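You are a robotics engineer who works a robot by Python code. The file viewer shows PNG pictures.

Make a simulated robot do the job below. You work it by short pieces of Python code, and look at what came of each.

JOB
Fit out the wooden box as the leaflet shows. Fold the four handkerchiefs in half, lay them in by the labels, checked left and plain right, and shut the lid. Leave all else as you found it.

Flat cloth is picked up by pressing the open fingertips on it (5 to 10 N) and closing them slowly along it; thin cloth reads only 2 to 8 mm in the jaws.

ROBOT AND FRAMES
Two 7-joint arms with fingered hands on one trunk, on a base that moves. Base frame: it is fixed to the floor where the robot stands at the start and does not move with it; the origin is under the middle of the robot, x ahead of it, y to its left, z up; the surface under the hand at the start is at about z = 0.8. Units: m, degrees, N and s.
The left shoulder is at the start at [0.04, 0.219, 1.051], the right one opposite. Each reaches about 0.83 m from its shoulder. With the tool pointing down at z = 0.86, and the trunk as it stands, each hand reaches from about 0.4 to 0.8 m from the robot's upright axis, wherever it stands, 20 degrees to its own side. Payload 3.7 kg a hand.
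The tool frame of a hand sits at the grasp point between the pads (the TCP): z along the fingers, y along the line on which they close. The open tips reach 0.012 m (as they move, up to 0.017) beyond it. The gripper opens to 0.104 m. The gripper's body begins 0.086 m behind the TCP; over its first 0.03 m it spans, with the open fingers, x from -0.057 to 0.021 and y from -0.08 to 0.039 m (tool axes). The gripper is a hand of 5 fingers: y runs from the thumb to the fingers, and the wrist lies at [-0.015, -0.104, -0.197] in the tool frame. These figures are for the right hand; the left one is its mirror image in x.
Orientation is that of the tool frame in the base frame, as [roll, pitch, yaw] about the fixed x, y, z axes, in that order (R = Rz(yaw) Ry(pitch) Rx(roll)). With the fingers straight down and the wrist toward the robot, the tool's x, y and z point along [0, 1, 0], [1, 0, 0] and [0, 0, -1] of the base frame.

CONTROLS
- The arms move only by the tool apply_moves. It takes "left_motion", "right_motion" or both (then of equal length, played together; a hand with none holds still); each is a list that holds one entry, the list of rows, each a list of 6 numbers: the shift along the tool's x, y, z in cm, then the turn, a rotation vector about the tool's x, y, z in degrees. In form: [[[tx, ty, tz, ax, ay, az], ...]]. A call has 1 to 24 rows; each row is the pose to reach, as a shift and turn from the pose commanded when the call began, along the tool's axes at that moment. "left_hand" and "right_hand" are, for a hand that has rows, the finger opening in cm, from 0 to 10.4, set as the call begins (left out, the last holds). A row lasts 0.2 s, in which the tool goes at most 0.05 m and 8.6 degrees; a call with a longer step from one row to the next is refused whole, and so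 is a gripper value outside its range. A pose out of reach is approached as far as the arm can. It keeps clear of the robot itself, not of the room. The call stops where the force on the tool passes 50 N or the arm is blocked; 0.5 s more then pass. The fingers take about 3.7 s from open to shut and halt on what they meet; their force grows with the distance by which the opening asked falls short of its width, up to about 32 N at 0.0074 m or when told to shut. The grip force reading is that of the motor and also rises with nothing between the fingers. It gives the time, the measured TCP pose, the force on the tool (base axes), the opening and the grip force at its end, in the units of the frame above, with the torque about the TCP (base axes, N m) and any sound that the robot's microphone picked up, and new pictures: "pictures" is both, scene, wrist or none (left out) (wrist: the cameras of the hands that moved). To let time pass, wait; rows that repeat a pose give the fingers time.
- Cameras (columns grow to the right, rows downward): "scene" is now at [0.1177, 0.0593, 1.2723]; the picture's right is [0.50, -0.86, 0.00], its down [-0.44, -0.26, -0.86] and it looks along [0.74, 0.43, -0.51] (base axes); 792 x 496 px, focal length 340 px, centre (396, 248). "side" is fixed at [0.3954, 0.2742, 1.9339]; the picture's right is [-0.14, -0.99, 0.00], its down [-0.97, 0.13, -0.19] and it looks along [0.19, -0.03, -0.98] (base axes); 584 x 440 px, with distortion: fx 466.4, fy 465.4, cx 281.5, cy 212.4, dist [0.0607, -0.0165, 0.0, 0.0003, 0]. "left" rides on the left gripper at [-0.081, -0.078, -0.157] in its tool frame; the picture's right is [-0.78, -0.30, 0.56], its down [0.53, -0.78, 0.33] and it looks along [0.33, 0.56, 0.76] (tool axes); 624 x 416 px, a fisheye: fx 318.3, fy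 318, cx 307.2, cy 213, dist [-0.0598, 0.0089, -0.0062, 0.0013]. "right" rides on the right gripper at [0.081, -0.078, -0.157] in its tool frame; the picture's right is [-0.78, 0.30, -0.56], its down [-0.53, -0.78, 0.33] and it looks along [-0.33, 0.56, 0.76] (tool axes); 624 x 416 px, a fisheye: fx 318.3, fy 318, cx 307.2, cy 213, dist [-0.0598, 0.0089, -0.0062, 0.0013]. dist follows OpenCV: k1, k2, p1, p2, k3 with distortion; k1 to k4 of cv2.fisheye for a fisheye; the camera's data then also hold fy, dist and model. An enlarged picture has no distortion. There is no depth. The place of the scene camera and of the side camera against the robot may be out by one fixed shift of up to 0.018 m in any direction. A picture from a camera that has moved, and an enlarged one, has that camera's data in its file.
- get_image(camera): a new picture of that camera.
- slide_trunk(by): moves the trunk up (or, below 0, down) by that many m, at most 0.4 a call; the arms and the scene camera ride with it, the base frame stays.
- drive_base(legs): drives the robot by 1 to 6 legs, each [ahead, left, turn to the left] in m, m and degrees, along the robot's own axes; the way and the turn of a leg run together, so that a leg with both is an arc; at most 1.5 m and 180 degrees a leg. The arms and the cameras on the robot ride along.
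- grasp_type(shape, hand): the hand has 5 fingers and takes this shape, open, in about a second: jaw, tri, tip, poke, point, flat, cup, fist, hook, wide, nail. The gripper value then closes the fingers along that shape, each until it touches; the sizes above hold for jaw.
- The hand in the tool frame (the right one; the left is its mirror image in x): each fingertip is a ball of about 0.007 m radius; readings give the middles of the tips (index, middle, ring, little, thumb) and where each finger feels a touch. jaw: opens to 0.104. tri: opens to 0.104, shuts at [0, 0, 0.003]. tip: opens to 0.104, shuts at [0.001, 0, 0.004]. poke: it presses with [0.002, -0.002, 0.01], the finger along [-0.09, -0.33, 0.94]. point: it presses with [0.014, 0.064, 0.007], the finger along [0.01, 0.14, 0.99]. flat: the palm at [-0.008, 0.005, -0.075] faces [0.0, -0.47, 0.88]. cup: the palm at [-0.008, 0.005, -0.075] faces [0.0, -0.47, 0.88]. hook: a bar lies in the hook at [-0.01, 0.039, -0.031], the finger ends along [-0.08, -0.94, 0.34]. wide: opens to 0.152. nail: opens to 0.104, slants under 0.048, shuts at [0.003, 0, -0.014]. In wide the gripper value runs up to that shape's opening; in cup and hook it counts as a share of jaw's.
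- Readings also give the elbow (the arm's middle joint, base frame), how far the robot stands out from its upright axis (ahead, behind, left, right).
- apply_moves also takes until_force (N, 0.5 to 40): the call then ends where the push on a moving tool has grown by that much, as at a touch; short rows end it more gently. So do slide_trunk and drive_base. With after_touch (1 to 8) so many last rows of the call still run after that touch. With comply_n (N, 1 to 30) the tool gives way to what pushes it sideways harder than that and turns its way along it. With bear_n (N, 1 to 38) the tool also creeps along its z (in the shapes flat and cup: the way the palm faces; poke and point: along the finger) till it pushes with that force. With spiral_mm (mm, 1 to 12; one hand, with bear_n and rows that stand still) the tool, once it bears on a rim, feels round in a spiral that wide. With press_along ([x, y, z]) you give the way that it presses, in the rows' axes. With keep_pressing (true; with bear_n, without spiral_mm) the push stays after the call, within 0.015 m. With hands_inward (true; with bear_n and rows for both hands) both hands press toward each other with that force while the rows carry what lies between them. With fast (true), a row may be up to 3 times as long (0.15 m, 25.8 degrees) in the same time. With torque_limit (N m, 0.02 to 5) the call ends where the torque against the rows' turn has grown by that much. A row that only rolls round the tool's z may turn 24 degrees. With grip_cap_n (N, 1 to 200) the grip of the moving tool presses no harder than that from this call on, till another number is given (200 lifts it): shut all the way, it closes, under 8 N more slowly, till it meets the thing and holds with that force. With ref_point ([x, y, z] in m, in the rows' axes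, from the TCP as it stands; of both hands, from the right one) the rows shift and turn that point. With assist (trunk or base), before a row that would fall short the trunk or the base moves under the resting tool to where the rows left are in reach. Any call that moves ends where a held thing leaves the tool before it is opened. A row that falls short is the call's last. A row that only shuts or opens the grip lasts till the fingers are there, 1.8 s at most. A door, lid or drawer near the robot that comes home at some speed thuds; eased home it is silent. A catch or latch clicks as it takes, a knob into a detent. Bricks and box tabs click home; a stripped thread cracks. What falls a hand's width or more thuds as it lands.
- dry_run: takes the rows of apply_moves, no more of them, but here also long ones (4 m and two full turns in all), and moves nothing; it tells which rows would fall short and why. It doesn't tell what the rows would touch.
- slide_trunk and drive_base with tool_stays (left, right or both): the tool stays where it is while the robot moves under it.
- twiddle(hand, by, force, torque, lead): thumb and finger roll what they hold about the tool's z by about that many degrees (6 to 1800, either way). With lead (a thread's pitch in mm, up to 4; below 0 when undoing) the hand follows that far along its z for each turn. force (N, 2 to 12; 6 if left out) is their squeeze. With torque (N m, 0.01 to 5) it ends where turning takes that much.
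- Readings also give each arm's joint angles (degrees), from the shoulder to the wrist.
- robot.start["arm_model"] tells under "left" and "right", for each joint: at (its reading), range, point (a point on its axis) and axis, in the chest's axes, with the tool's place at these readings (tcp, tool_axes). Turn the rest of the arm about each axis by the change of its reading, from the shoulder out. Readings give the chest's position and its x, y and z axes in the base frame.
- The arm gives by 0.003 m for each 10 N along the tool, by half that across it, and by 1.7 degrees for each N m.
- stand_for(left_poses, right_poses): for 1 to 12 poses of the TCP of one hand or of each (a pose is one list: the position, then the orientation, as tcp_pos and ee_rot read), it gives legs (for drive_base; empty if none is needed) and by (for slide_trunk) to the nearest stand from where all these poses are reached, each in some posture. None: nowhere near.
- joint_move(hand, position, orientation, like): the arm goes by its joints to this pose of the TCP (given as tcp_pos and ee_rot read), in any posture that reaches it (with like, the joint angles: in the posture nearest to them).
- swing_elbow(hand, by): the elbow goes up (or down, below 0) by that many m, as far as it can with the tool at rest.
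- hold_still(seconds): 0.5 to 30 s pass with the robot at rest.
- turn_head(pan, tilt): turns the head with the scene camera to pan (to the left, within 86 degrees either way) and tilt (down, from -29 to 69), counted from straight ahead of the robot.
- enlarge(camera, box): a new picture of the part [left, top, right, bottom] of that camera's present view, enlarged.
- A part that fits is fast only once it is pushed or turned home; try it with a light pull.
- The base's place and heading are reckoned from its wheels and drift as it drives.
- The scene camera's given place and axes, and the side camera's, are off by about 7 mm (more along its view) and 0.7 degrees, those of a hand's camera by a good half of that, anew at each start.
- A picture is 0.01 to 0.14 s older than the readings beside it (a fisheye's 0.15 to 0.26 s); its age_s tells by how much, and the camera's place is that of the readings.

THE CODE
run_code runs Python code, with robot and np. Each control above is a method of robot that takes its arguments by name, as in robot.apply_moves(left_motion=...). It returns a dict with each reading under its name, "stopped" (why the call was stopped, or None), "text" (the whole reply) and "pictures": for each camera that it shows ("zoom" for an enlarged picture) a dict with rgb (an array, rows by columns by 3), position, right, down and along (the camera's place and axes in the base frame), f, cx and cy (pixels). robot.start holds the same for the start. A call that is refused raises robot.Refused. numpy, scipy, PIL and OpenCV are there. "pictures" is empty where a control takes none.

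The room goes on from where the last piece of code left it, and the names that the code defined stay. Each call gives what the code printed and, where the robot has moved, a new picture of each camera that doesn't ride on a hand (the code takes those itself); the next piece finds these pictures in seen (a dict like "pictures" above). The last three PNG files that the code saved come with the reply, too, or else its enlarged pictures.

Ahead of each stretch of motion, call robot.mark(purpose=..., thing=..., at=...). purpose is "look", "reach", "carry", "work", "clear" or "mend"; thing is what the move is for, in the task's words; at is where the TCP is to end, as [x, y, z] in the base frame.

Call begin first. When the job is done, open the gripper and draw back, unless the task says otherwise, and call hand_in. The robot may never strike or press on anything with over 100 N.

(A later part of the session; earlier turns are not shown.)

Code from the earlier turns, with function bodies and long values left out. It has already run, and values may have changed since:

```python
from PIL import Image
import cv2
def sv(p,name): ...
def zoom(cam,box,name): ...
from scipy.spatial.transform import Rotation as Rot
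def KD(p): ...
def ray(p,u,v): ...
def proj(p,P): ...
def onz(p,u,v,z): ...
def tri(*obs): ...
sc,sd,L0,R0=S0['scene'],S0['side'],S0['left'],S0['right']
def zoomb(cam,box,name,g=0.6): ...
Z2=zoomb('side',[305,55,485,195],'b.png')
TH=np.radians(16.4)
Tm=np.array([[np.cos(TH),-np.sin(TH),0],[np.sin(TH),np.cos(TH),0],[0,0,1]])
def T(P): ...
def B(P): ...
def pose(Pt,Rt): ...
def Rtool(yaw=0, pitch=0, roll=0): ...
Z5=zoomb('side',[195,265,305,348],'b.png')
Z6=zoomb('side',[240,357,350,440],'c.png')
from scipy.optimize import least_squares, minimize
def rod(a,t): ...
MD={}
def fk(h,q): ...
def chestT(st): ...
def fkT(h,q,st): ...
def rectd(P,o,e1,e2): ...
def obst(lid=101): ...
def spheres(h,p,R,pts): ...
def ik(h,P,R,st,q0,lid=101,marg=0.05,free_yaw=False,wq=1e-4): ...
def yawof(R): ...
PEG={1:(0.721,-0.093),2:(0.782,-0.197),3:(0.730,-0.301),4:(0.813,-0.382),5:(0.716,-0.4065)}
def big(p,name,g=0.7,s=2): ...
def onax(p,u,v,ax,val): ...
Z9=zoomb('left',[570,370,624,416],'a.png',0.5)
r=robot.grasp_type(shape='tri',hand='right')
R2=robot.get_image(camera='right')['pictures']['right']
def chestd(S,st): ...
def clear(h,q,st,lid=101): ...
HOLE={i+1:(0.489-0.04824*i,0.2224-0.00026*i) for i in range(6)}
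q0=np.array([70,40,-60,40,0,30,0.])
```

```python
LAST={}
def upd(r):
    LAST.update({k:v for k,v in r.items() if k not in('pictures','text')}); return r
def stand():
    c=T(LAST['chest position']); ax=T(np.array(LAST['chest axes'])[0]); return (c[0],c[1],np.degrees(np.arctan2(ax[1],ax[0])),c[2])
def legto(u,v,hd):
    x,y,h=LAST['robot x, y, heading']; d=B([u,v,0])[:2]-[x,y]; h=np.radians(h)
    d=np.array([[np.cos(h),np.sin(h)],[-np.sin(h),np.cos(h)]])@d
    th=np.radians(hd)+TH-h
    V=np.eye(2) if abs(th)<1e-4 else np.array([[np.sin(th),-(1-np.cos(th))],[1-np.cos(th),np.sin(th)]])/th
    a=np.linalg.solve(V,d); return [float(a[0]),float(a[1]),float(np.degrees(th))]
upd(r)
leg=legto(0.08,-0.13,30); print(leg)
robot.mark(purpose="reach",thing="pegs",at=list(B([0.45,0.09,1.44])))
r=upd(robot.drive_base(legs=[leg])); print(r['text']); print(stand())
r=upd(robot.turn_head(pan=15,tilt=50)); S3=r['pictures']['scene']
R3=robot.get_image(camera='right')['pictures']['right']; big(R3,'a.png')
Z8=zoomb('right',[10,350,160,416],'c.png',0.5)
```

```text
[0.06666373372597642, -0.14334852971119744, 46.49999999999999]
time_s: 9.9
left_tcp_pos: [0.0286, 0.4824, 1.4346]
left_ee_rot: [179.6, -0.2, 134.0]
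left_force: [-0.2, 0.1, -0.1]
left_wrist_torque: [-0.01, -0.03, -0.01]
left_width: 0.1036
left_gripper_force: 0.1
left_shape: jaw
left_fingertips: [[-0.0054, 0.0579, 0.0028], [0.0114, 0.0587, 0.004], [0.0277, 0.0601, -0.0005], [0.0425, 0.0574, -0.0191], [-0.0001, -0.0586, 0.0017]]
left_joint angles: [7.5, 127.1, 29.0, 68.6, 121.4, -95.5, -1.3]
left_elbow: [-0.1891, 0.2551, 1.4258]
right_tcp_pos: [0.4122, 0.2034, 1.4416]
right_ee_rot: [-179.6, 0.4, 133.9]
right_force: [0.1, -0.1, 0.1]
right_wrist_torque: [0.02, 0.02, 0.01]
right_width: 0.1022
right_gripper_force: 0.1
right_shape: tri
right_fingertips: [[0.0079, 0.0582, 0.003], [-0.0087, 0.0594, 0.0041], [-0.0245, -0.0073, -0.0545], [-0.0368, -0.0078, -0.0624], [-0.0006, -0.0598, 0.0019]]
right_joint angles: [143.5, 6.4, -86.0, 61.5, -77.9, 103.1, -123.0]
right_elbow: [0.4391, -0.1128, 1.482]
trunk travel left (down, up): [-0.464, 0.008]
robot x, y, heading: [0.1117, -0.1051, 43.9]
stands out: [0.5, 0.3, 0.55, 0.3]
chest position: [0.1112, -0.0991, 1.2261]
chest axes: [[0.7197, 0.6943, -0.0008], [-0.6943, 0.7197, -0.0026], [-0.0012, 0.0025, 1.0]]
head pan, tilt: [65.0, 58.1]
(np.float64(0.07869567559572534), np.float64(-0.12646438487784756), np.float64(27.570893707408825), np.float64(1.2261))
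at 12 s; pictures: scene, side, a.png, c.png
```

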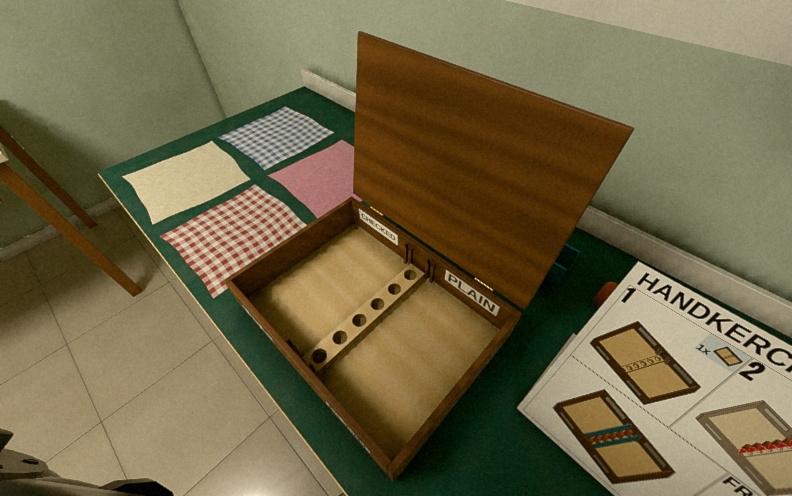

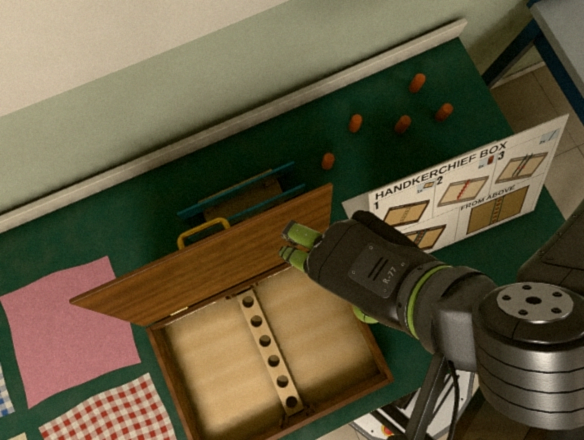

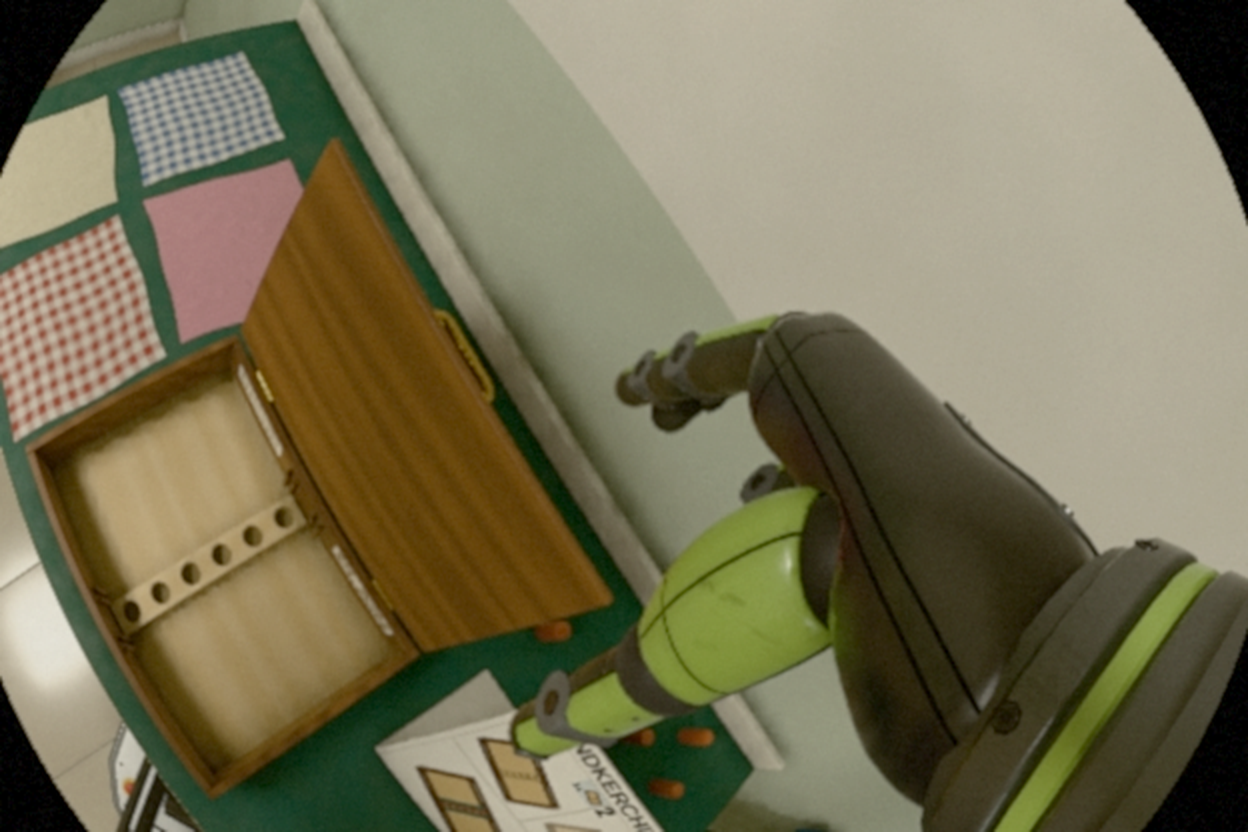

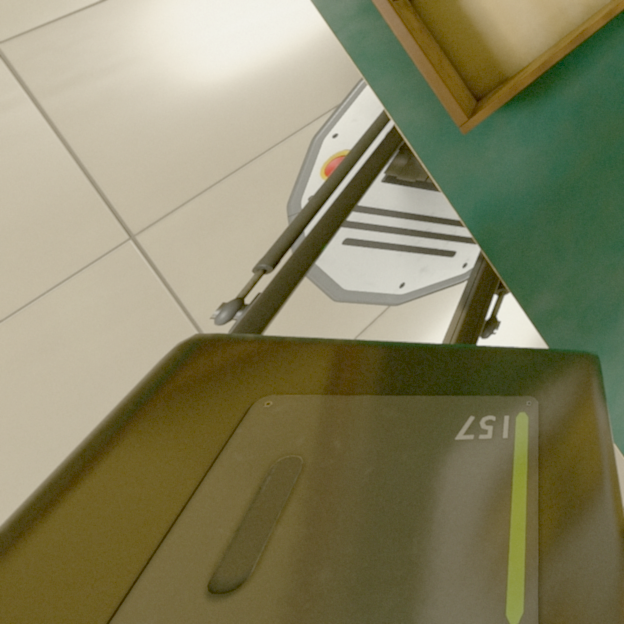

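```python
from scipy.spatial.transform import Slerp
CMD={}
def meas(h):
    return T(LAST[h+'_tcp_pos']),Tm.T@Rot.from_euler('xyz',LAST[h+'_ee_rot'],degrees=True).as_matrix()
def cur(h):
    P,R=meas(h)
    if h in CMD:
        Pc,Rc=CMD[h]
        if np.linalg.norm(Pc-P)<0.004 and Rot.from_matrix(Rc@R.T).magnitude()<0.03: return Pc,Rc
    return P,R
def path(P0,R0,wps,step=0.04,astep=8.0,rnd=0.04,n=None,ease=True):
    Ps=[np.array(P0,float)];Rs=[R0]
    for w in wps:
        Ps.append(np.array(w[0],float)); Rs.append(Rs[-1] if len(w)<2 or w[1] is None else w[1])
    Rr=Rot.from_matrix(np.array(Rs))
    cost=[max(np.linalg.norm(Ps[i+1]-Ps[i])/step,np.degrees((Rr[i+1]*Rr[i].inv()).magnitude())/astep,1e-3) for i in range(len(wps))]
    s=np.r_[0,np.cumsum(cost)]; L=s[-1]; sl=Slerp(s,Rr); Ps=np.array(Ps)
    if n is None: n=int(np.ceil(L+(1.0 if ease and L>1.5 else 0)-1e-6))
    w=np.ones(n)
    if ease and n>2: w[0]=0.6;w[-1]=0.45
    t=np.cumsum(w)/w.sum()*L; t[-1]=L
    out=[]
    for ti in t:
        hw=min(rnd/step,ti,L-ti); tt=np.clip(ti+np.linspace(-hw,hw,9),0,L)
        P=np.array([np.interp(tt,s,Ps[:,k]).mean() for k in range(3)])
        out.append((P,sl(tt).mean().as_matrix()))
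    return out
def rows(P0,R0,poses):
    return [[*map(float,(R0.T@(P-P0))*100),*map(float,Rot.from_matrix(R0.T@R).as_rotvec(degrees=True))] for P,R in poses]
def simq(h,poses,q=None,st=None,lid=101):
    q=np.array(LAST[h+'_joint angles']) if q is None else q; st=st or stand(); m=MD[h]; out=[]
    for P,R in poses:
        for it in range(12):
            p,Rq,pts=fkT(h,q,st); e=np.r_[P-p,Rot.from_matrix(R@Rq.T).as_rotvec()*0.3]
            if np.linalg.norm(e)<3e-4: break
            J=np.zeros((6,7))
            for i in range(7):
                d=np.zeros(7);d[i]=0.1;p2,R2,_=fkT(h,q+d,st); J[:,i]=np.r_[p2-p,Rot.from_matrix(R2@Rq.T).as_rotvec()*0.3]/np.radians(0.1)
            W=np.diag(np.clip(np.minimum(q-m['rng'][:,0],m['rng'][:,1]-q)/15,0.02,1))
            q=np.clip(q+np.degrees(W@J.T@np.linalg.solve(J@W@J.T+1e-5*np.eye(6),e)),m['rng'][:,0]+1,m['rng'][:,1]-1)
        out.append((q.copy(),np.linalg.norm(e),clear(h,q,st,lid),pts[3]))
    return out
def fmt(d): return ' '.join('%s%.3f'%(k[:2],v) for k,v in d.items())
def check(h,wps,every=4,P0=None,q=None,st=None,dry=True,**k):
    P,R=P0 or cur(h); ps=path(P,R,wps,**k); o=simq(h,ps,q,st)
    for i,(q,e,c,el) in enumerate(o):
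        if i%every==every-1 or i==len(o)-1: print(i,ps[i][0].round(3),q.round(0),'e%.3f'%e,fmt(c),el.round(2))
    print('min',fmt({k:min(x[2][k] for x in o) for k in o[0][2]}))
    if dry and P0 is None:
        sub=ps if len(ps)<=24 else [ps[int(i)] for i in np.linspace(0,len(ps)-1,24).round()]
        print(robot.dry_run(**{h+'_motion':[rows(P,R,sub)]})['text'].split('\n'+h+' fingertips')[0])
    return o[-1][0]
def rep(h,r=None):
    P,R=meas(h); q=np.array(LAST[h+'_joint angles'])
    print(h,'P',P.round(4),'yaw %.1f'%yawof(R),'z',R[:,2].round(3),'F',T(LAST[h+'_force']).round(1),'w',LAST[h+'_width'],'g',LAST[h+'_gripper_force'],'q',q.round(0),'el',T(LAST[h+'_elbow']).round(3),fmt(clear(h,q,stand())),'cz %.3f'%stand()[3])
    if r is not None:
        for l in r['text'].split('\n'):
            k=l.split(':')[0]
            if not any(k.endswith(x) for x in('time_s','tcp_pos','ee_rot','_force','wrist_torque','_width','_shape','fingertips','joint angles','_elbow','(down, up)','heading','stands out','chest position','chest axes','pan, tilt')): print('   >',l)
def play(hp,grips={},quiet=False,**kw):
    # hp: {hand:[poses]}
    n=len(next(iter(hp.values()))); nc=int(np.ceil(n/24)); cuts=np.linspace(0,n,nc+1).round().astype(int)
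    for a,b in zip(cuts[:-1],cuts[1:]):
        args={}
        for h,ps in hp.items():
            P,R=cur(h); args[h+'_motion']=[rows(P,R,ps[a:b])]
            if grips.get(h) is not None and a==0: args[h+'_hand']=grips[h]
        r=upd(robot.apply_moves(**args,**kw))
        for h,ps in hp.items():
            if r['stopped'] or any(k in kw for k in('bear_n','comply_n')): CMD.pop(h,None)
            else: CMD[h]=ps[b-1]
        if r['stopped']: break
    if not quiet:
        for i,h in enumerate(hp): rep(h,r if i==len(hp)-1 else None)
    return r
def go(h,wps,grip=None,step=0.04,astep=8.0,rnd=0.04,n=None,ease=True,**kw):
    P,R=cur(h); return play({h:path(P,R,wps,step,astep,rnd,n,ease)},{h:grip},**kw)
def mark(pu,th,P): robot.mark(purpose=pu,thing=th,at=[float(x) for x in B(P)])
def cam(c): return robot.get_image(camera=c)['pictures'][c]
print('holes now',[T(onz(S3,*uv,0.82)).round(4) for uv in ((409,274),(320,356))],[T(onz(R3,*uv,0.82)).round(4) for uv in ((141.5,257.5),(65.5,305))])
W=[([0.60,-0.13,1.36],Rtool(60)),([0.72,-0.15,1.22],Rtool(85)),([0.721,-0.11,1.05],Rtool(90)),([0.721,-0.093,0.845],Rtool(90))]
check('right',W,every=2)
```

```text
holes now [array([0.4988, 0.2123, 0.82  ]), array([0.2542, 0.2111, 0.82  ])] [array([0.488 , 0.2133, 0.82  ]), array([0.2469, 0.2177, 0.82  ])]
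1 [0.489 0.029 1.422] [ 140.   19.  -84.   74.  -78.   99. -129.] e0.000 le0.309 li0.260 wa0.373 ch0.134 [ 0.43 -0.29  1.46]
3 [ 0.532 -0.033  1.398] [ 135.   33.  -82.   83.  -77.   96. -142.] e0.000 le0.286 li0.230 wa0.329 ch0.172 [ 0.46 -0.35  1.42]
5 [ 0.575 -0.095  1.374] [ 130.   45.  -80.   85.  -75.   94. -159.] e0.000 le0.261 li0.218 wa0.285 ch0.203 [ 0.47 -0.41  1.38]
7 [ 0.622 -0.133  1.334] [ 104.   45.  -47.   82.  -89.  106. -171.] e0.027 le0.179 li0.206 wa0.237 ch0.220 [ 0.51 -0.39  1.3 ]
9 [ 0.673 -0.142  1.275] [  94.   45.  -43.   73.  -90.  104. -171.] e0.135 le0.140 li0.186 wa0.180 ch0.222 [ 0.52 -0.39  1.26]
11 [ 0.715 -0.146  1.212] [  89.   42.  -43.   60.  -91.  101. -171.] e0.241 le0.120 li0.187 wa0.128 ch0.218 [ 0.53 -0.37  1.24]
13 [ 0.72  -0.13   1.137] [  68.   39.  -18.   59. -106.  104. -171.] e0.328 le0.037 li0.219 wa0.100 ch0.210 [ 0.51 -0.42  1.21]
15 [ 0.721 -0.113  1.06 ] [  50.   42.   -9.   63. -109.   95. -171.] e0.423 le0.002 li0.248 wa0.095 ch0.207 [ 0.48 -0.47  1.17]
17 [ 0.721 -0.104  0.981] [  60.   69.  -86.   68.  -47.   51. -171.] e0.419 le-0.010 li0.308 wa0.161 ch0.254 [ 0.48 -0.41  1.07]
19 [ 0.721 -0.098  0.902] [ 169.   71. -146.   93.  -21.   18. -171.] e0.397 le0.264 li0.328 wa0.171 ch0.258 [ 0.41 -0.56  1.21]
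21 [ 0.721 -0.093  0.845] [  98.   30. -146.   59. -163.  -40.  -99.] e0.144 le0.036 li0.123 wa0.139 ch0.198 [ 0.53 -0.35  1.28]
min le-0.011 li0.123 wa0.069 ch0.113
right hand would fall short: row 8, 9, 10, 11, 12, 13, 14, 15, 16, 17, 18, 19, 20, 21, 22 (row 8: joint 7 at its end (1 is at the shoulder); short by 0.018 m and 3.0 degrees; another posture of the arm reaches the last pose; with assist the robot looks for a place from which the rows are in reach)
at 12 s; pictures: scene, side
```

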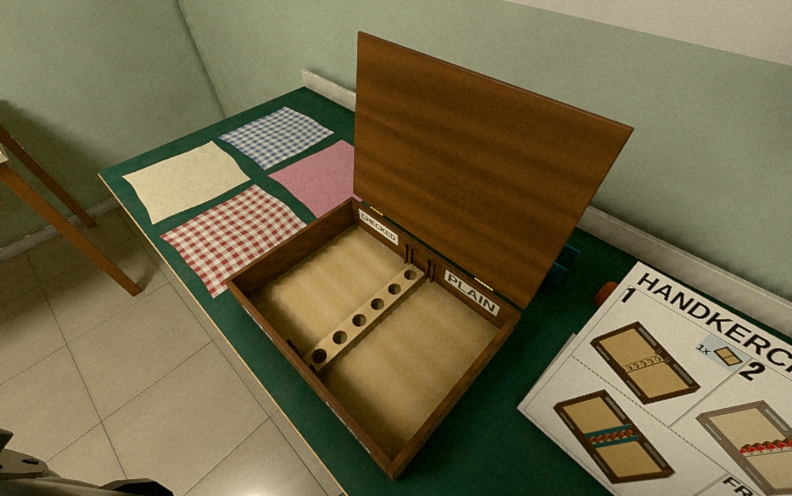

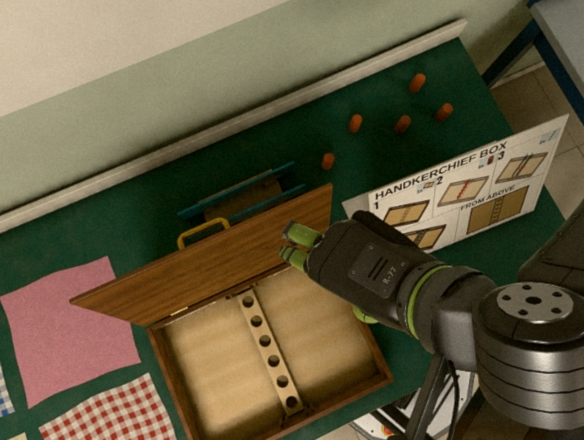

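```python
def ik2(h,P,R,st,q0,marg=0.07,jm=14,wq=3e-4,lid=101,wo=0.7):
    m=MD[h]; lo,hi=m['rng'][:,0],m['rng'][:,1]; q0=np.clip(q0,lo+2.1,hi-2.1); P=np.array(P,float)
    def f(q):
        p,Rq,pts=fkT(h,q,st); S,r=spheres(h,p,Rq,pts)
        e=[(p-P)*20,Rot.from_matrix(Rq@R.T).as_rotvec()*6]
        for o in obst(lid).values(): e.append(np.minimum(rectd(S,*o)-r-marg,0)*wo)
        e.append(np.minimum(chestd(S[4:],st)-r[4:]-0.05,0)*wo)
        e.append(np.minimum(np.minimum(q-lo,hi-q)-jm,0)*0.002)
        e.append((q-q0)*wq)
        return np.concatenate(e)
    s=least_squares(f,q0,bounds=(lo+2,hi-2),x_scale=50,max_nfev=80)
    p,Rq,pts=fkT(h,s.x,st)
    return s.x,np.linalg.norm(p-P)+0.1*np.linalg.norm(Rot.from_matrix(Rq@R.T).as_rotvec()),clear(h,s.x,st,lid),pts[3]
def jcheck(h,qa,qb,st=None,n=9,show=True):
    st=st or stand(); cs=[]
    for f in np.linspace(0,1,n):
        q=qa*(1-f)+qb*f; p,R,pts=fkT(h,q,st); c=clear(h,q,st); cs.append(c)
        if show: print('  ',p.round(3),'z',R[:,2].round(2),'yaw %.0f'%yawof(R),fmt(c))
    print('min',fmt({k:min(c[k] for c in cs) for k in cs[0]}))
st=stand(); q=np.array([95,49,-136,77,-24,29,100.])
for P in ([0.721,-0.093,0.845],[0.721,-0.10,0.95],[0.72,-0.12,1.05],[0.72,-0.14,1.15]):
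    q,e,c,el=ik2('right',P,Rtool(90),st,q); print(P,q.round(0),round(e,4),fmt(c),el.round(2))
jcheck('right',np.array(LAST['right_joint angles']),q)
qh=q
```

```text
[0.721, -0.093, 0.845] [  90.   34. -138.   54.   -8.   40.   91.] 0.0001 le0.044 li0.165 wa0.134 ch0.205 [ 0.53 -0.33  1.21]
[0.721, -0.1, 0.95] [ 103.   42. -134.   66.  -25.   45.  108.] 0.0 le0.056 li0.162 wa0.134 ch0.216 [ 0.53 -0.37  1.27]
[0.72, -0.12, 1.05] [ 116.   46. -133.   69.  -30.   54.  116.] 0.0 le0.133 li0.154 wa0.135 ch0.218 [ 0.51 -0.4   1.31]
[0.72, -0.14, 1.15] [ 126.   46. -133.   65.  -30.   66.  120.] 0.0 le0.183 li0.157 wa0.135 ch0.213 [ 0.49 -0.41  1.35]
   [0.455 0.075 1.443] z [-0. -0. -1.] yaw 28 le0.321 li0.291 wa0.408 ch0.101
   [0.496 0.083 1.427] z [-0.19  0.34 -0.92] yaw 2 le0.316 li0.249 wa0.362 ch0.114
   [0.548 0.08  1.411] z [-0.17  0.65 -0.74] yaw -24 le0.308 li0.208 wa0.322 ch0.128
   [0.606 0.063 1.387] z [ 0.05  0.83 -0.55] yaw -56 le0.299 li0.169 wa0.247 ch0.142
   [0.66  0.03  1.351] z [ 0.36  0.81 -0.47] yaw -115 le0.281 li0.135 wa0.200 ch0.157
   [ 0.701 -0.015  1.304] z [ 0.6   0.59 -0.54] yaw -174 le0.248 li0.112 wa0.196 ch0.171
   [ 0.723 -0.063  1.249] z [ 0.62  0.29 -0.72] yaw 151 le0.221 li0.106 wa0.182 ch0.185
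   [ 0.726 -0.107  1.196] z [ 0.4   0.05 -0.92] yaw 122 le0.201 li0.121 wa0.157 ch0.199
   [ 0.72 -0.14  1.15] z [ 0.  0. -1.] yaw 90 le0.183 li0.157 wa0.135 ch0.213
min le0.183 li0.106 wa0.135 ch0.101
at 12 s; pictures: none, as the robot has not moved
```

```python
def jm(h,P,R,q,quiet=False):
    ps=pose(P,R); r=upd(robot.joint_move(hand=h,position=[float(x) for x in ps[:3]],orientation=[float(x) for x in ps[3:]],like=[float(x) for x in q]))
    CMD[h]=(np.array(P,float),R)
    if not quiet: rep(h,r)
    return r
P=[0.72,-0.115,1.07]
q,e,c,el=ik2('right',P,Rtool(90),stand(),qh); jcheck('right',np.array(LAST['right_joint angles']),q,show=False); print(q.round(0))
mark('reach','peg',P)
r=jm('right',P,Rtool(90),q); print(r['time_s'])
R4=cam('right'); big(R4,'a.png')
```

```text
min le0.139 li0.065 wa0.135 ch0.101
[ 118.   45. -133.   69.  -30.   56.  117.]
right P [ 0.7201 -0.1136  1.0693] yaw 89.9 z [ 0.002  0.002 -1.   ] F [0.  0.  0.1] w 0.1022 g 0.0 q [ 117.   45. -132.   69.  -31.   56.  118.] el [ 0.505 -0.398  1.321] le0.140 li0.149 wa0.135 ch0.217 cz 1.226
16.9
at 17 s; pictures: scene, side, a.png
```

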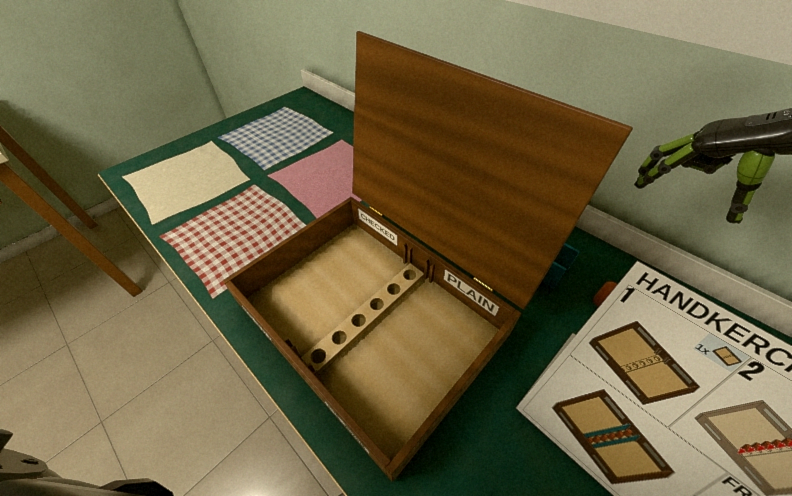

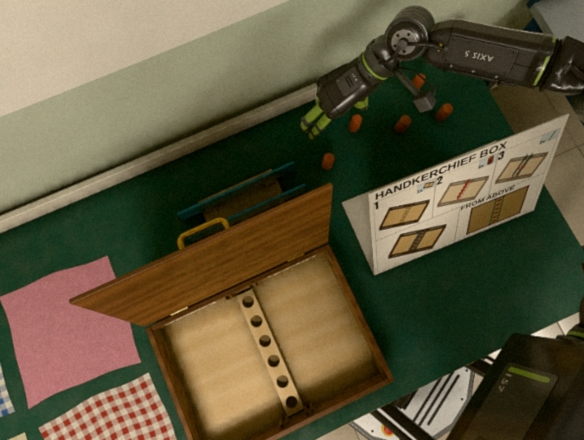

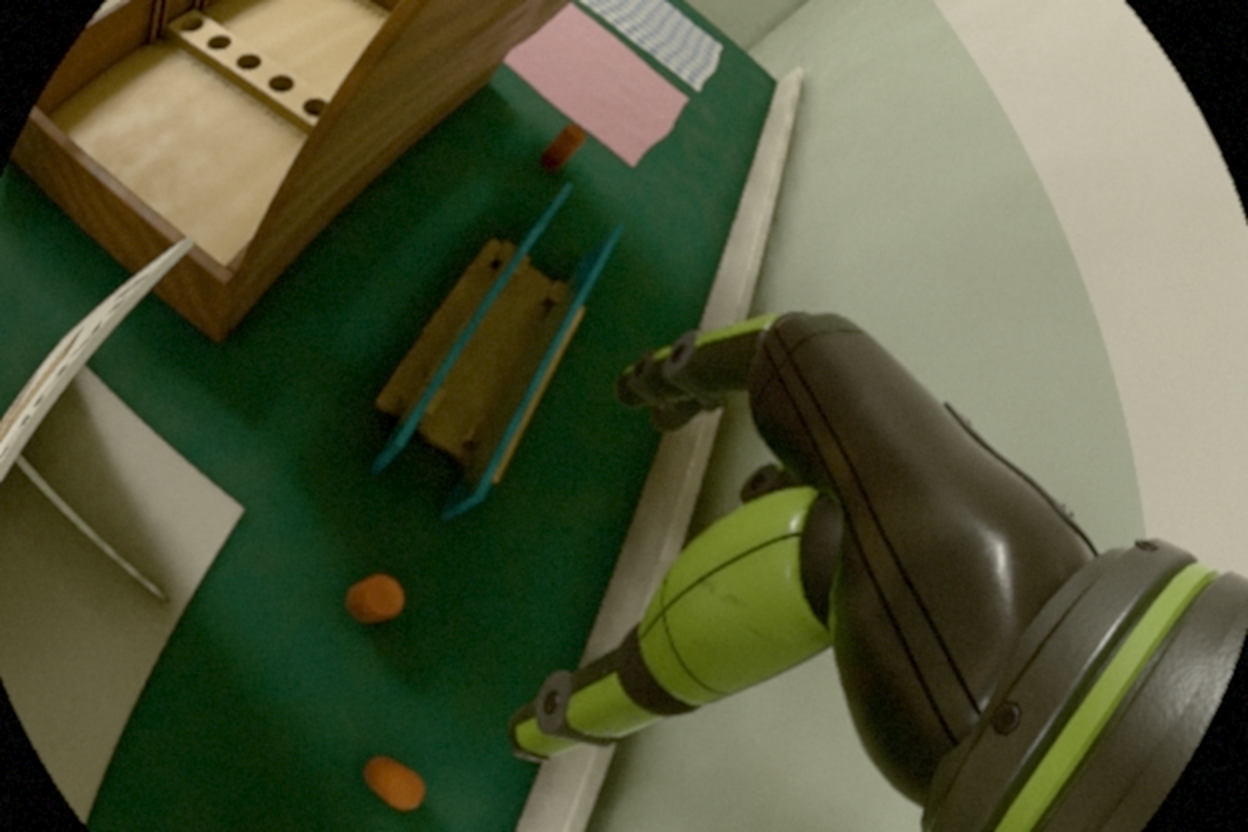

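```python
def toolpose(h):
    return np.array(LAST[h+'_tcp_pos']),Rot.from_euler('xyz',LAST[h+'_ee_rot'],degrees=True).as_matrix()
def tips(h):
    P,R=toolpose(h); return np.array(LAST[h+'_fingertips'])@R.T+P
def zoomat(c,P,half,base=None):
    p=base or cam(c); uv=proj(p,P)[0]; H,Wd=p['rgb'].shape[:2]
    x0=int(np.clip(uv[0]-half,0,Wd-2*half)); y0=int(np.clip(uv[1]-half,0,H-2*half))
    return robot.enlarge(camera=c,box=[x0,y0,x0+2*half,y0+2*half])['pictures']['zoom']
def gam(p,g=0.6): return (255*(p['rgb']/255.)**g).astype(np.uint8).copy()
def drawball(im,p,C,r,col=(255,0,0)):
    uv=proj(p,C)[0]; d=C-np.array(p['position']); n=d/np.linalg.norm(d); a=np.cross(n,[0.3,0.5,0.8]);a/=np.linalg.norm(a);b=np.cross(n,a)
    t=np.linspace(0,2*np.pi,40); drawpoly(im,p,C+r*(np.cos(t)[:,None]*a+np.sin(t)[:,None]*b),col)
def drawpoly(im,p,Ps,col=(255,0,0),closed=True):
    cv2.polylines(im,[(proj(p,Ps)*16).round().astype(np.int32)],closed,col,1,cv2.LINE_AA,4)
def circ(C,r,ax=(0,0,1),n=48):
    ax=np.array(ax,float);ax/=np.linalg.norm(ax);a=np.cross(ax,[1,0.01,0]);a/=np.linalg.norm(a);b=np.cross(ax,a);t=np.linspace(0,2*np.pi,n,endpoint=False)
    return np.array(C)+r*(np.cos(t)[:,None]*a+np.sin(t)[:,None]*b)
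def hcat(ims,name):
    H=max(i.shape[0] for i in ims); Image.fromarray(np.hstack([np.pad(i,((0,H-i.shape[0]),(0,4),(0,0))) for i in ims])).save(name)
tp=tips('right'); ims=[]
for i in (0,4):
    z=zoomat('right',tp[i],36,R4); im=gam(z,0.5)
    for k in (0,1,4): drawball(im,z,tp[k],0.007)
    ims.append(im)
hcat(ims,'a.png')
ZP1=zoomat('right',B([0.721,-0.093,0.83]),36,R4); ZP6=zoomat('right',onz(R4,281,74,0.83),36,R4)
hcat([gam(ZP1),gam(ZP6)],'b.png')
ZD=zoomb('right',[170,80,330,270],'c.png',0.5)
print(T(onz(R4,277,81,0.8)),T(onz(R4,286,66,0.858)))
```

```text
[0.6503 0.3646 0.8   ] [0.6442 0.348  0.858 ]
at 17 s; pictures: a.png, b.png, c.png
```

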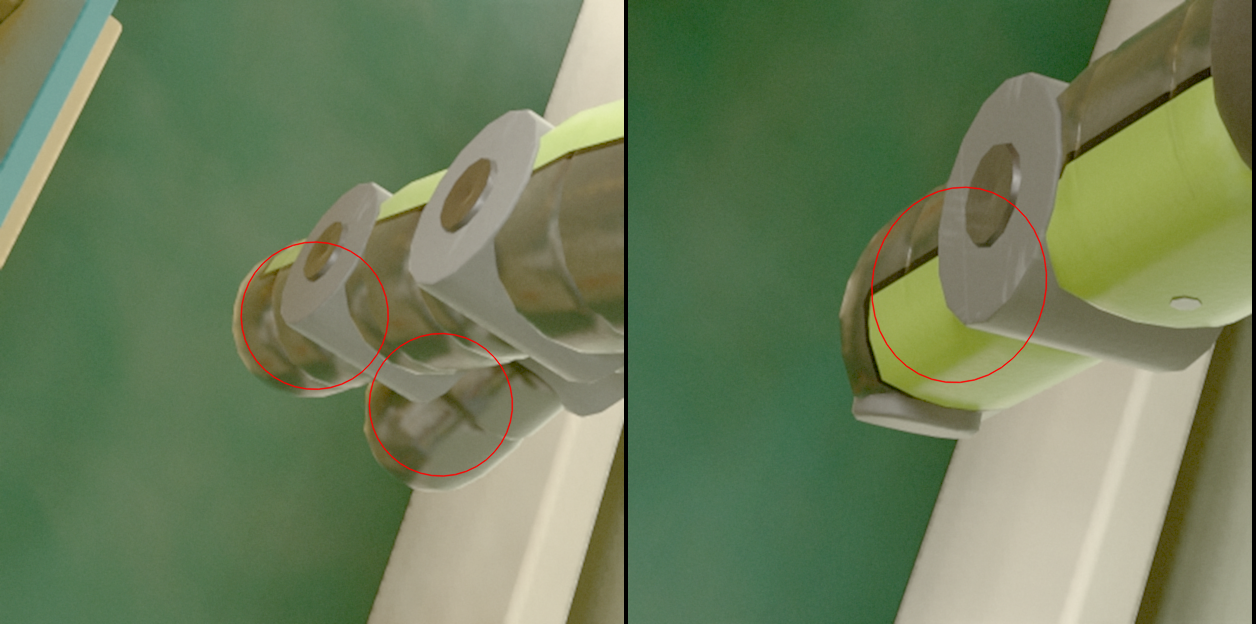

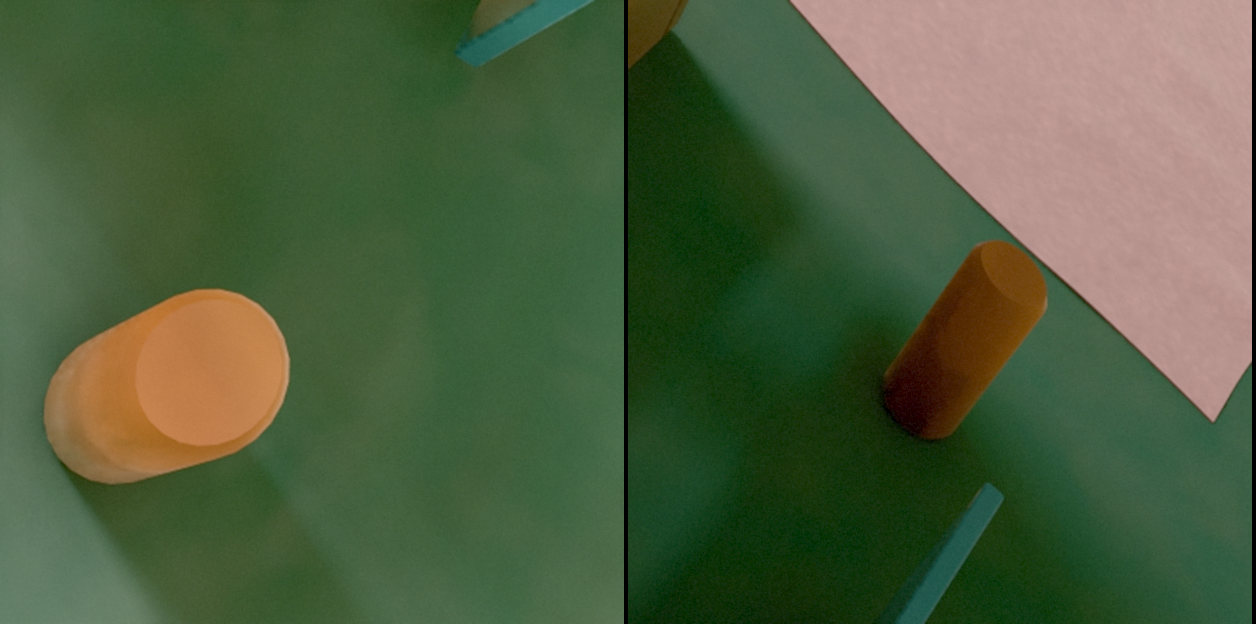

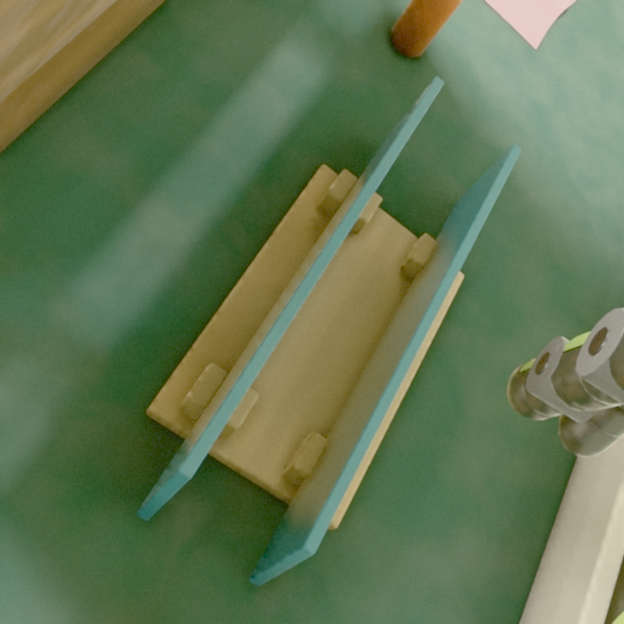

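```python
def pegmask(p):
    a=cv2.GaussianBlur(p['rgb'].astype(np.float32),(0,0),1.2); R,G,Bb=a[...,0],a[...,1],a[...,2]
    return ((R>1.22*G+1)&(R>1.7*Bb)).astype(np.uint8)
def contour(p,uv,mask=None):
    m=pegmask(p) if mask is None else mask; m=cv2.morphologyEx(m,cv2.MORPH_OPEN,np.ones((3,3),np.uint8))
    cs,_=cv2.findContours(m,cv2.RETR_EXTERNAL,cv2.CHAIN_APPROX_NONE); cs=[c for c in cs if cv2.contourArea(c)>300]
    c=max(cs,key=lambda c:cv2.pointPolygonTest(c,(float(uv[0]),float(uv[1])),True))[:,0].astype(float)
    return c[::3]
def pegpts(b,ax,r,h,ch=0.0018,chb=0.0018):
    ax=np.array(ax,float);ax/=np.linalg.norm(ax); b=np.array(b)
    return np.vstack([circ(b,r-chb,ax),circ(b+ax*chb,r,ax),circ(b+ax*(h-ch),r,ax),circ(b+ax*h,r-ch,ax)])
def hull(p,pts):
    uv=proj(p,pts); return uv[cv2.convexHull(uv.astype(np.float32),returnPoints=False)[:,0]]
def sdist(hl,c):
    e=np.roll(hl,-1,0)-hl; n=np.stack([e[:,1],-e[:,0]],1); n/=np.linalg.norm(n,axis=1)[:,None]+1e-12
    if ((hl.mean(0)-hl)*n).sum()>0: n=-n
    return ((c[:,None,:]-hl[None])*n[None]).sum(2).max(1)
def fitpeg(views,b0,free='xyrh',r=0.0122,h=0.058,ax0=(0,0,1),name=None):
    # b0 bottom centre in table coords; views: pictures or (picture,contour)
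    V=[v if isinstance(v,tuple) else (v,contour(v,proj(v,B(np.array(b0)+np.array(ax0)*h/2))[0])) for v in views]
    x0=dict(x=b0[0],y=b0[1],z=b0[2],r=r,h=h,a=ax0[0]/ax0[2],b=ax0[1]/ax0[2])
    def un(x): d=dict(x0); d.update(dict(zip(free,x))); return d
    def pts(d): return pegpts(B([d['x'],d['y'],d['z']]),B([d['a'],d['b'],1]),d['r'],d['h'])
    def f(x): P=pts(un(x)); return np.concatenate([sdist(hull(p,P),c)+0.5 for p,c in V])
    s=least_squares(f,[x0[k] for k in free],x_scale=0.001,diff_step=None); s=least_squares(f,s.x,loss='cauchy',f_scale=1.0,x_scale=0.001)
    d=un(s.x); d['med']=np.median(np.abs(s.fun))
    if name:
        ims=[]
        for p,c in V:
            im=gam(p); cv2.polylines(im,[(hull(p,pts(d))*16).round().astype(np.int32)],True,(0,255,255),1,cv2.LINE_AA,4); ims.append(im)
        hcat(ims,name)
    return {k:round(float(v),4) for k,v in d.items()}
print(fitpeg([ZP1],[0.721,-0.1,0.8],name='a.png'))
print(fitpeg([ZP6],[0.645,0.36,0.8],name='b.png'))
ZP2=zoomat('right',B([0.782,-0.205,0.83]),36,R4); print(fitpeg([ZP2],[0.782,-0.205,0.8]))
for k,(u,v) in PEG.items(): print(k,fitpeg([Z2],[u,v,0.8]))
```

```text
{'x': 0.7028, 'y': -0.1186, 'z': 0.8, 'r': -0.0113, 'h': 0.1493, 'a': 0.0, 'b': 0.0, 'med': 1.4737}
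{'x': 0.6478, 'y': 0.3552, 'z': 0.8, 'r': 0.0127, 'h': 0.0576, 'a': 0.0, 'b': 0.0, 'med': 0.6037}
{'x': 0.7601, 'y': -0.2241, 'z': 0.8, 'r': -0.0112, 'h': 0.0529, 'a': 0.0, 'b': 0.0, 'med': 0.3289}
1 {'x': 0.7208, 'y': -0.0922, 'z': 0.8, 'r': 0.0137, 'h': 0.0547, 'a': 0.0, 'b': 0.0, 'med': 0.2411}
2 {'x': 0.782, 'y': -0.1966, 'z': 0.8, 'r': 0.0135, 'h': 0.0553, 'a': 0.0, 'b': 0.0, 'med': 0.3136}
3 {'x': 0.7304, 'y': -0.3019, 'z': 0.8, 'r': 0.0137, 'h': 0.055, 'a': 0.0, 'b': 0.0, 'med': 0.2202}
4 {'x': 0.8138, 'y': -0.384, 'z': 0.8, 'r': 0.0135, 'h': 0.0556, 'a': 0.0, 'b': 0.0, 'med': 0.2238}
5 {'x': 0.716, 'y': -0.4086, 'z': 0.8, 'r': 0.0136, 'h': 0.0546, 'a': 0.0, 'b': 0.0, 'med': 0.2292}
at 17 s; pictures: a.png, b.png
```

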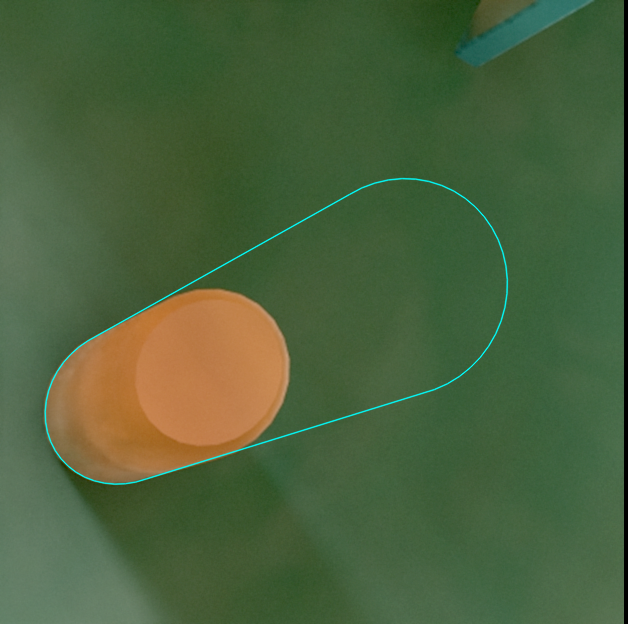

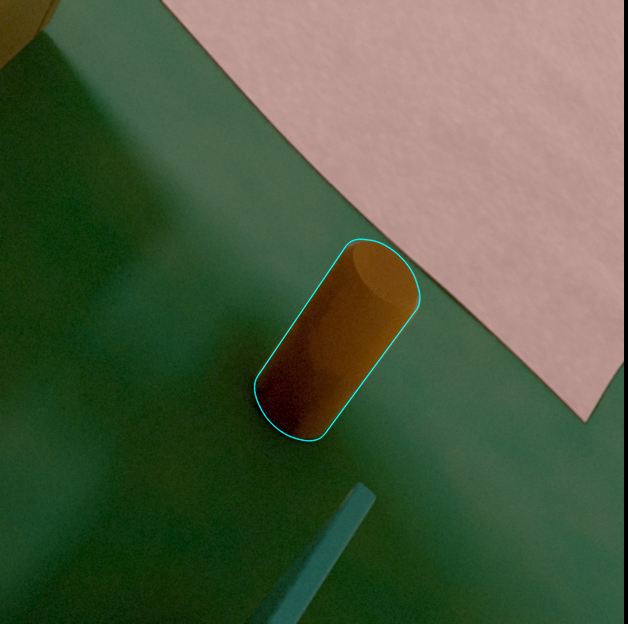

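```python
def pegat(p,guess,z=0.8,h=0.056):
    c=contour(p,proj(p,B([guess[0],guess[1],z+h/2]))[0]); m=(c.max(0)+c.min(0))/2
    b=T(onz(p,m[0],m[1],z+h/2)); b[2]=z; return b
b1=pegat(ZP1,PEG[1]); f1=fitpeg([ZP1],b1,name='a.png'); print(f1)
print(fitpeg([ZP2],pegat(ZP2,PEG[2])))
check('right',[([f1['x'],f1['y'],0.92],Rtool(90))],every=2)
```

```text
{'x': 0.7027, 'y': -0.1189, 'z': 0.8, 'r': 0.0131, 'h': 0.055, 'a': 0.0, 'b': 0.0, 'med': 0.7289}
{'x': 0.7595, 'y': -0.2239, 'z': 0.8, 'r': 0.0129, 'h': 0.0563, 'a': 0.0, 'b': 0.0, 'med': 0.3289}
1 [ 0.713 -0.117  1.011] [ 111.   47. -132.   72.  -32.   49.  115.] e0.000 le0.096 li0.153 wa0.142 ch0.222 [ 0.51 -0.4   1.3 ]
3 [ 0.705 -0.118  0.937] [ 102.   47. -131.   72.  -31.   42.  110.] e0.000 le0.036 li0.159 wa0.150 ch0.225 [ 0.52 -0.4   1.26]
4 [ 0.703 -0.119  0.92 ] [ 100.   47. -131.   72.  -31.   41.  109.] e0.000 le0.027 li0.160 wa0.152 ch0.225 [ 0.52 -0.4   1.25]
min le0.027 li0.150 wa0.138 ch0.219
every row is in reach
at 17 s; pictures: scene, side, a.png
```

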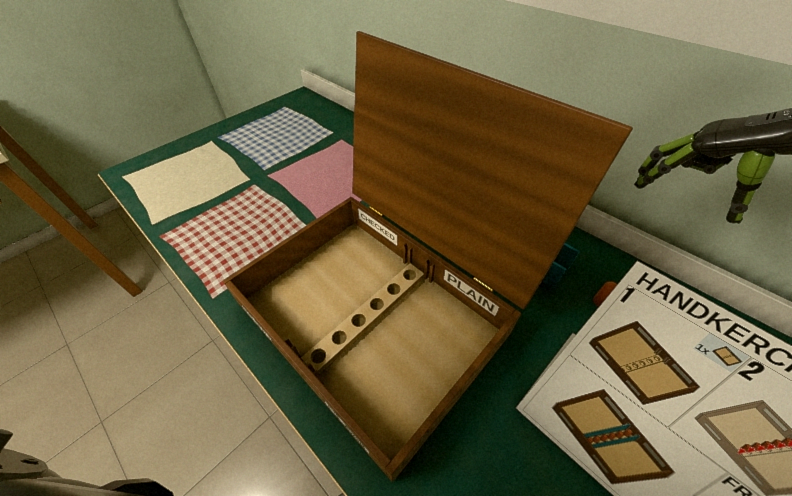

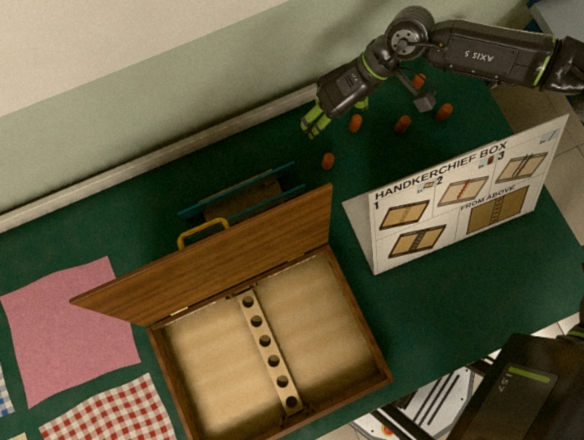

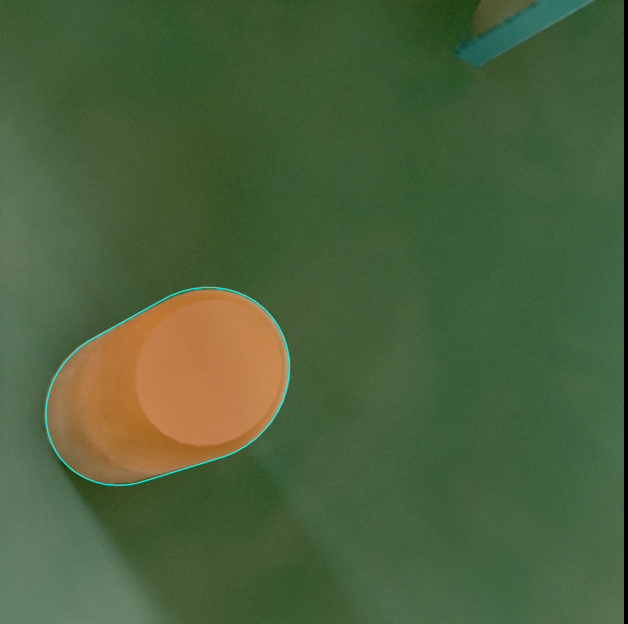

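```python
S4=seen['scene']
print('leaf TL',T(tri((S4,636,260),(R4,94.5,121))[0]),tri((S4,636,260),(R4,94.5,121))[1])
print('leaf base corner',T(onz(R4,122,255.5,0.802)),T(onz(R3,243,335,0.802)),T(onz(sd,342,202,0.802)))
print('box BR top',T(tri((R4,115,137),(R3,209,326),(S4,521,313))[0]),' BR bottom',T(onz(R4,110,170,0.8)))
print('lid TR',T(tri((R3,306,300),(S4,631,128))[0]))
print('hole6',T(tri((R3,65.5,305),(R4,97,11.5))[0]),'hole2',T(tri((R3,126.5,268),(R4,157,53))[0]))
```

```text
leaf TL [ 0.5671 -0.1047  1.0718] [0.005 0.005]
leaf base corner [ 0.6002 -0.1087  0.802 ] [ 0.6011 -0.0983  0.802 ] [ 0.6171 -0.0851  0.802 ]
box BR top [ 0.5208 -0.0137  0.8938]  BR bottom [ 0.5149 -0.0157  0.8   ]
lid TR [ 0.581  -0.0131  1.2155]
hole6 [0.2457 0.2141 0.8293] hole2 [0.4352 0.2077 0.8255]
at 17 s; pictures: none, as the robot has not moved
```

```python
OB=dict(leaf=(np.array([0.408,-0.10,0.8]),np.array([-0.027,-0.425,0]),np.array([0.155,-0.008,0.267])),hinge=np.array([0.524,-0.014,0.888]),hdir=np.array([0.010,0.447,0]))
def obst(lid=101):
    a=np.radians(lid); hd=OB['hdir']/np.linalg.norm(OB['hdir']); n=np.array([hd[1],-hd[0],0])
    return {'leaf':OB['leaf'],'lid':(OB['hinge'],OB['hdir'],0.328*(-np.cos(a)*n+np.array([0,0,np.sin(a)]))),'wall':(np.array([0.90,-2,0.]),np.array([0,4,0]),np.array([0,0,2.5]))}
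P=[f1['x'],f1['y'],0.91]
mark('reach','peg',[P[0],P[1],0.842])
r=go('right',[(P,Rtool(90))],grip=4.6,step=0.025)
print(LAST['right_fingertips'])
R5=cam('right'); big(R5,'b.png')
ZP1b=zoomat('right',B([f1['x'],f1['y'],0.83]),45,R5)
print(fitpeg([ZP1b],[f1['x'],f1['y'],0.8]))
print(fitpeg([ZP1,ZP1b],[f1['x'],f1['y'],0.8],free='xyzrh',name='a.png'))
```

```text
right P [ 0.703  -0.1196  0.9099] yaw 90.0 z [ 0.002  0.002 -1.   ] F [-0.2  0.1  0. ] w 0.0455 g 0.0 q [  95.   48. -123.   71.  -37.   42.  111.] el [ 0.519 -0.402  1.235] le0.038 li0.160 wa0.131 ch0.227 cz 1.226
   > right joints allow a turn about the tool's z of: [20.0, -50.0]
[[0.0089, 0.03, 0.0039], [-0.0097, 0.0292, 0.0038], [-0.0245, -0.0073, -0.0545], [-0.0368, -0.0078, -0.0624], [-0.0001, -0.0308, 0.0034]]
{'x': 0.7038, 'y': -0.1203, 'z': 0.8, 'r': 0.013, 'h': 0.055, 'a': 0.0, 'b': 0.0, 'med': 0.7474}
{'x': 0.7036, 'y': -0.1204, 'z': 0.8005, 'r': 0.013, 'h': 0.0549, 'a': 0.0, 'b': 0.0, 'med': 1.5099}
at 20 s; pictures: scene, side, b.png, a.png
```

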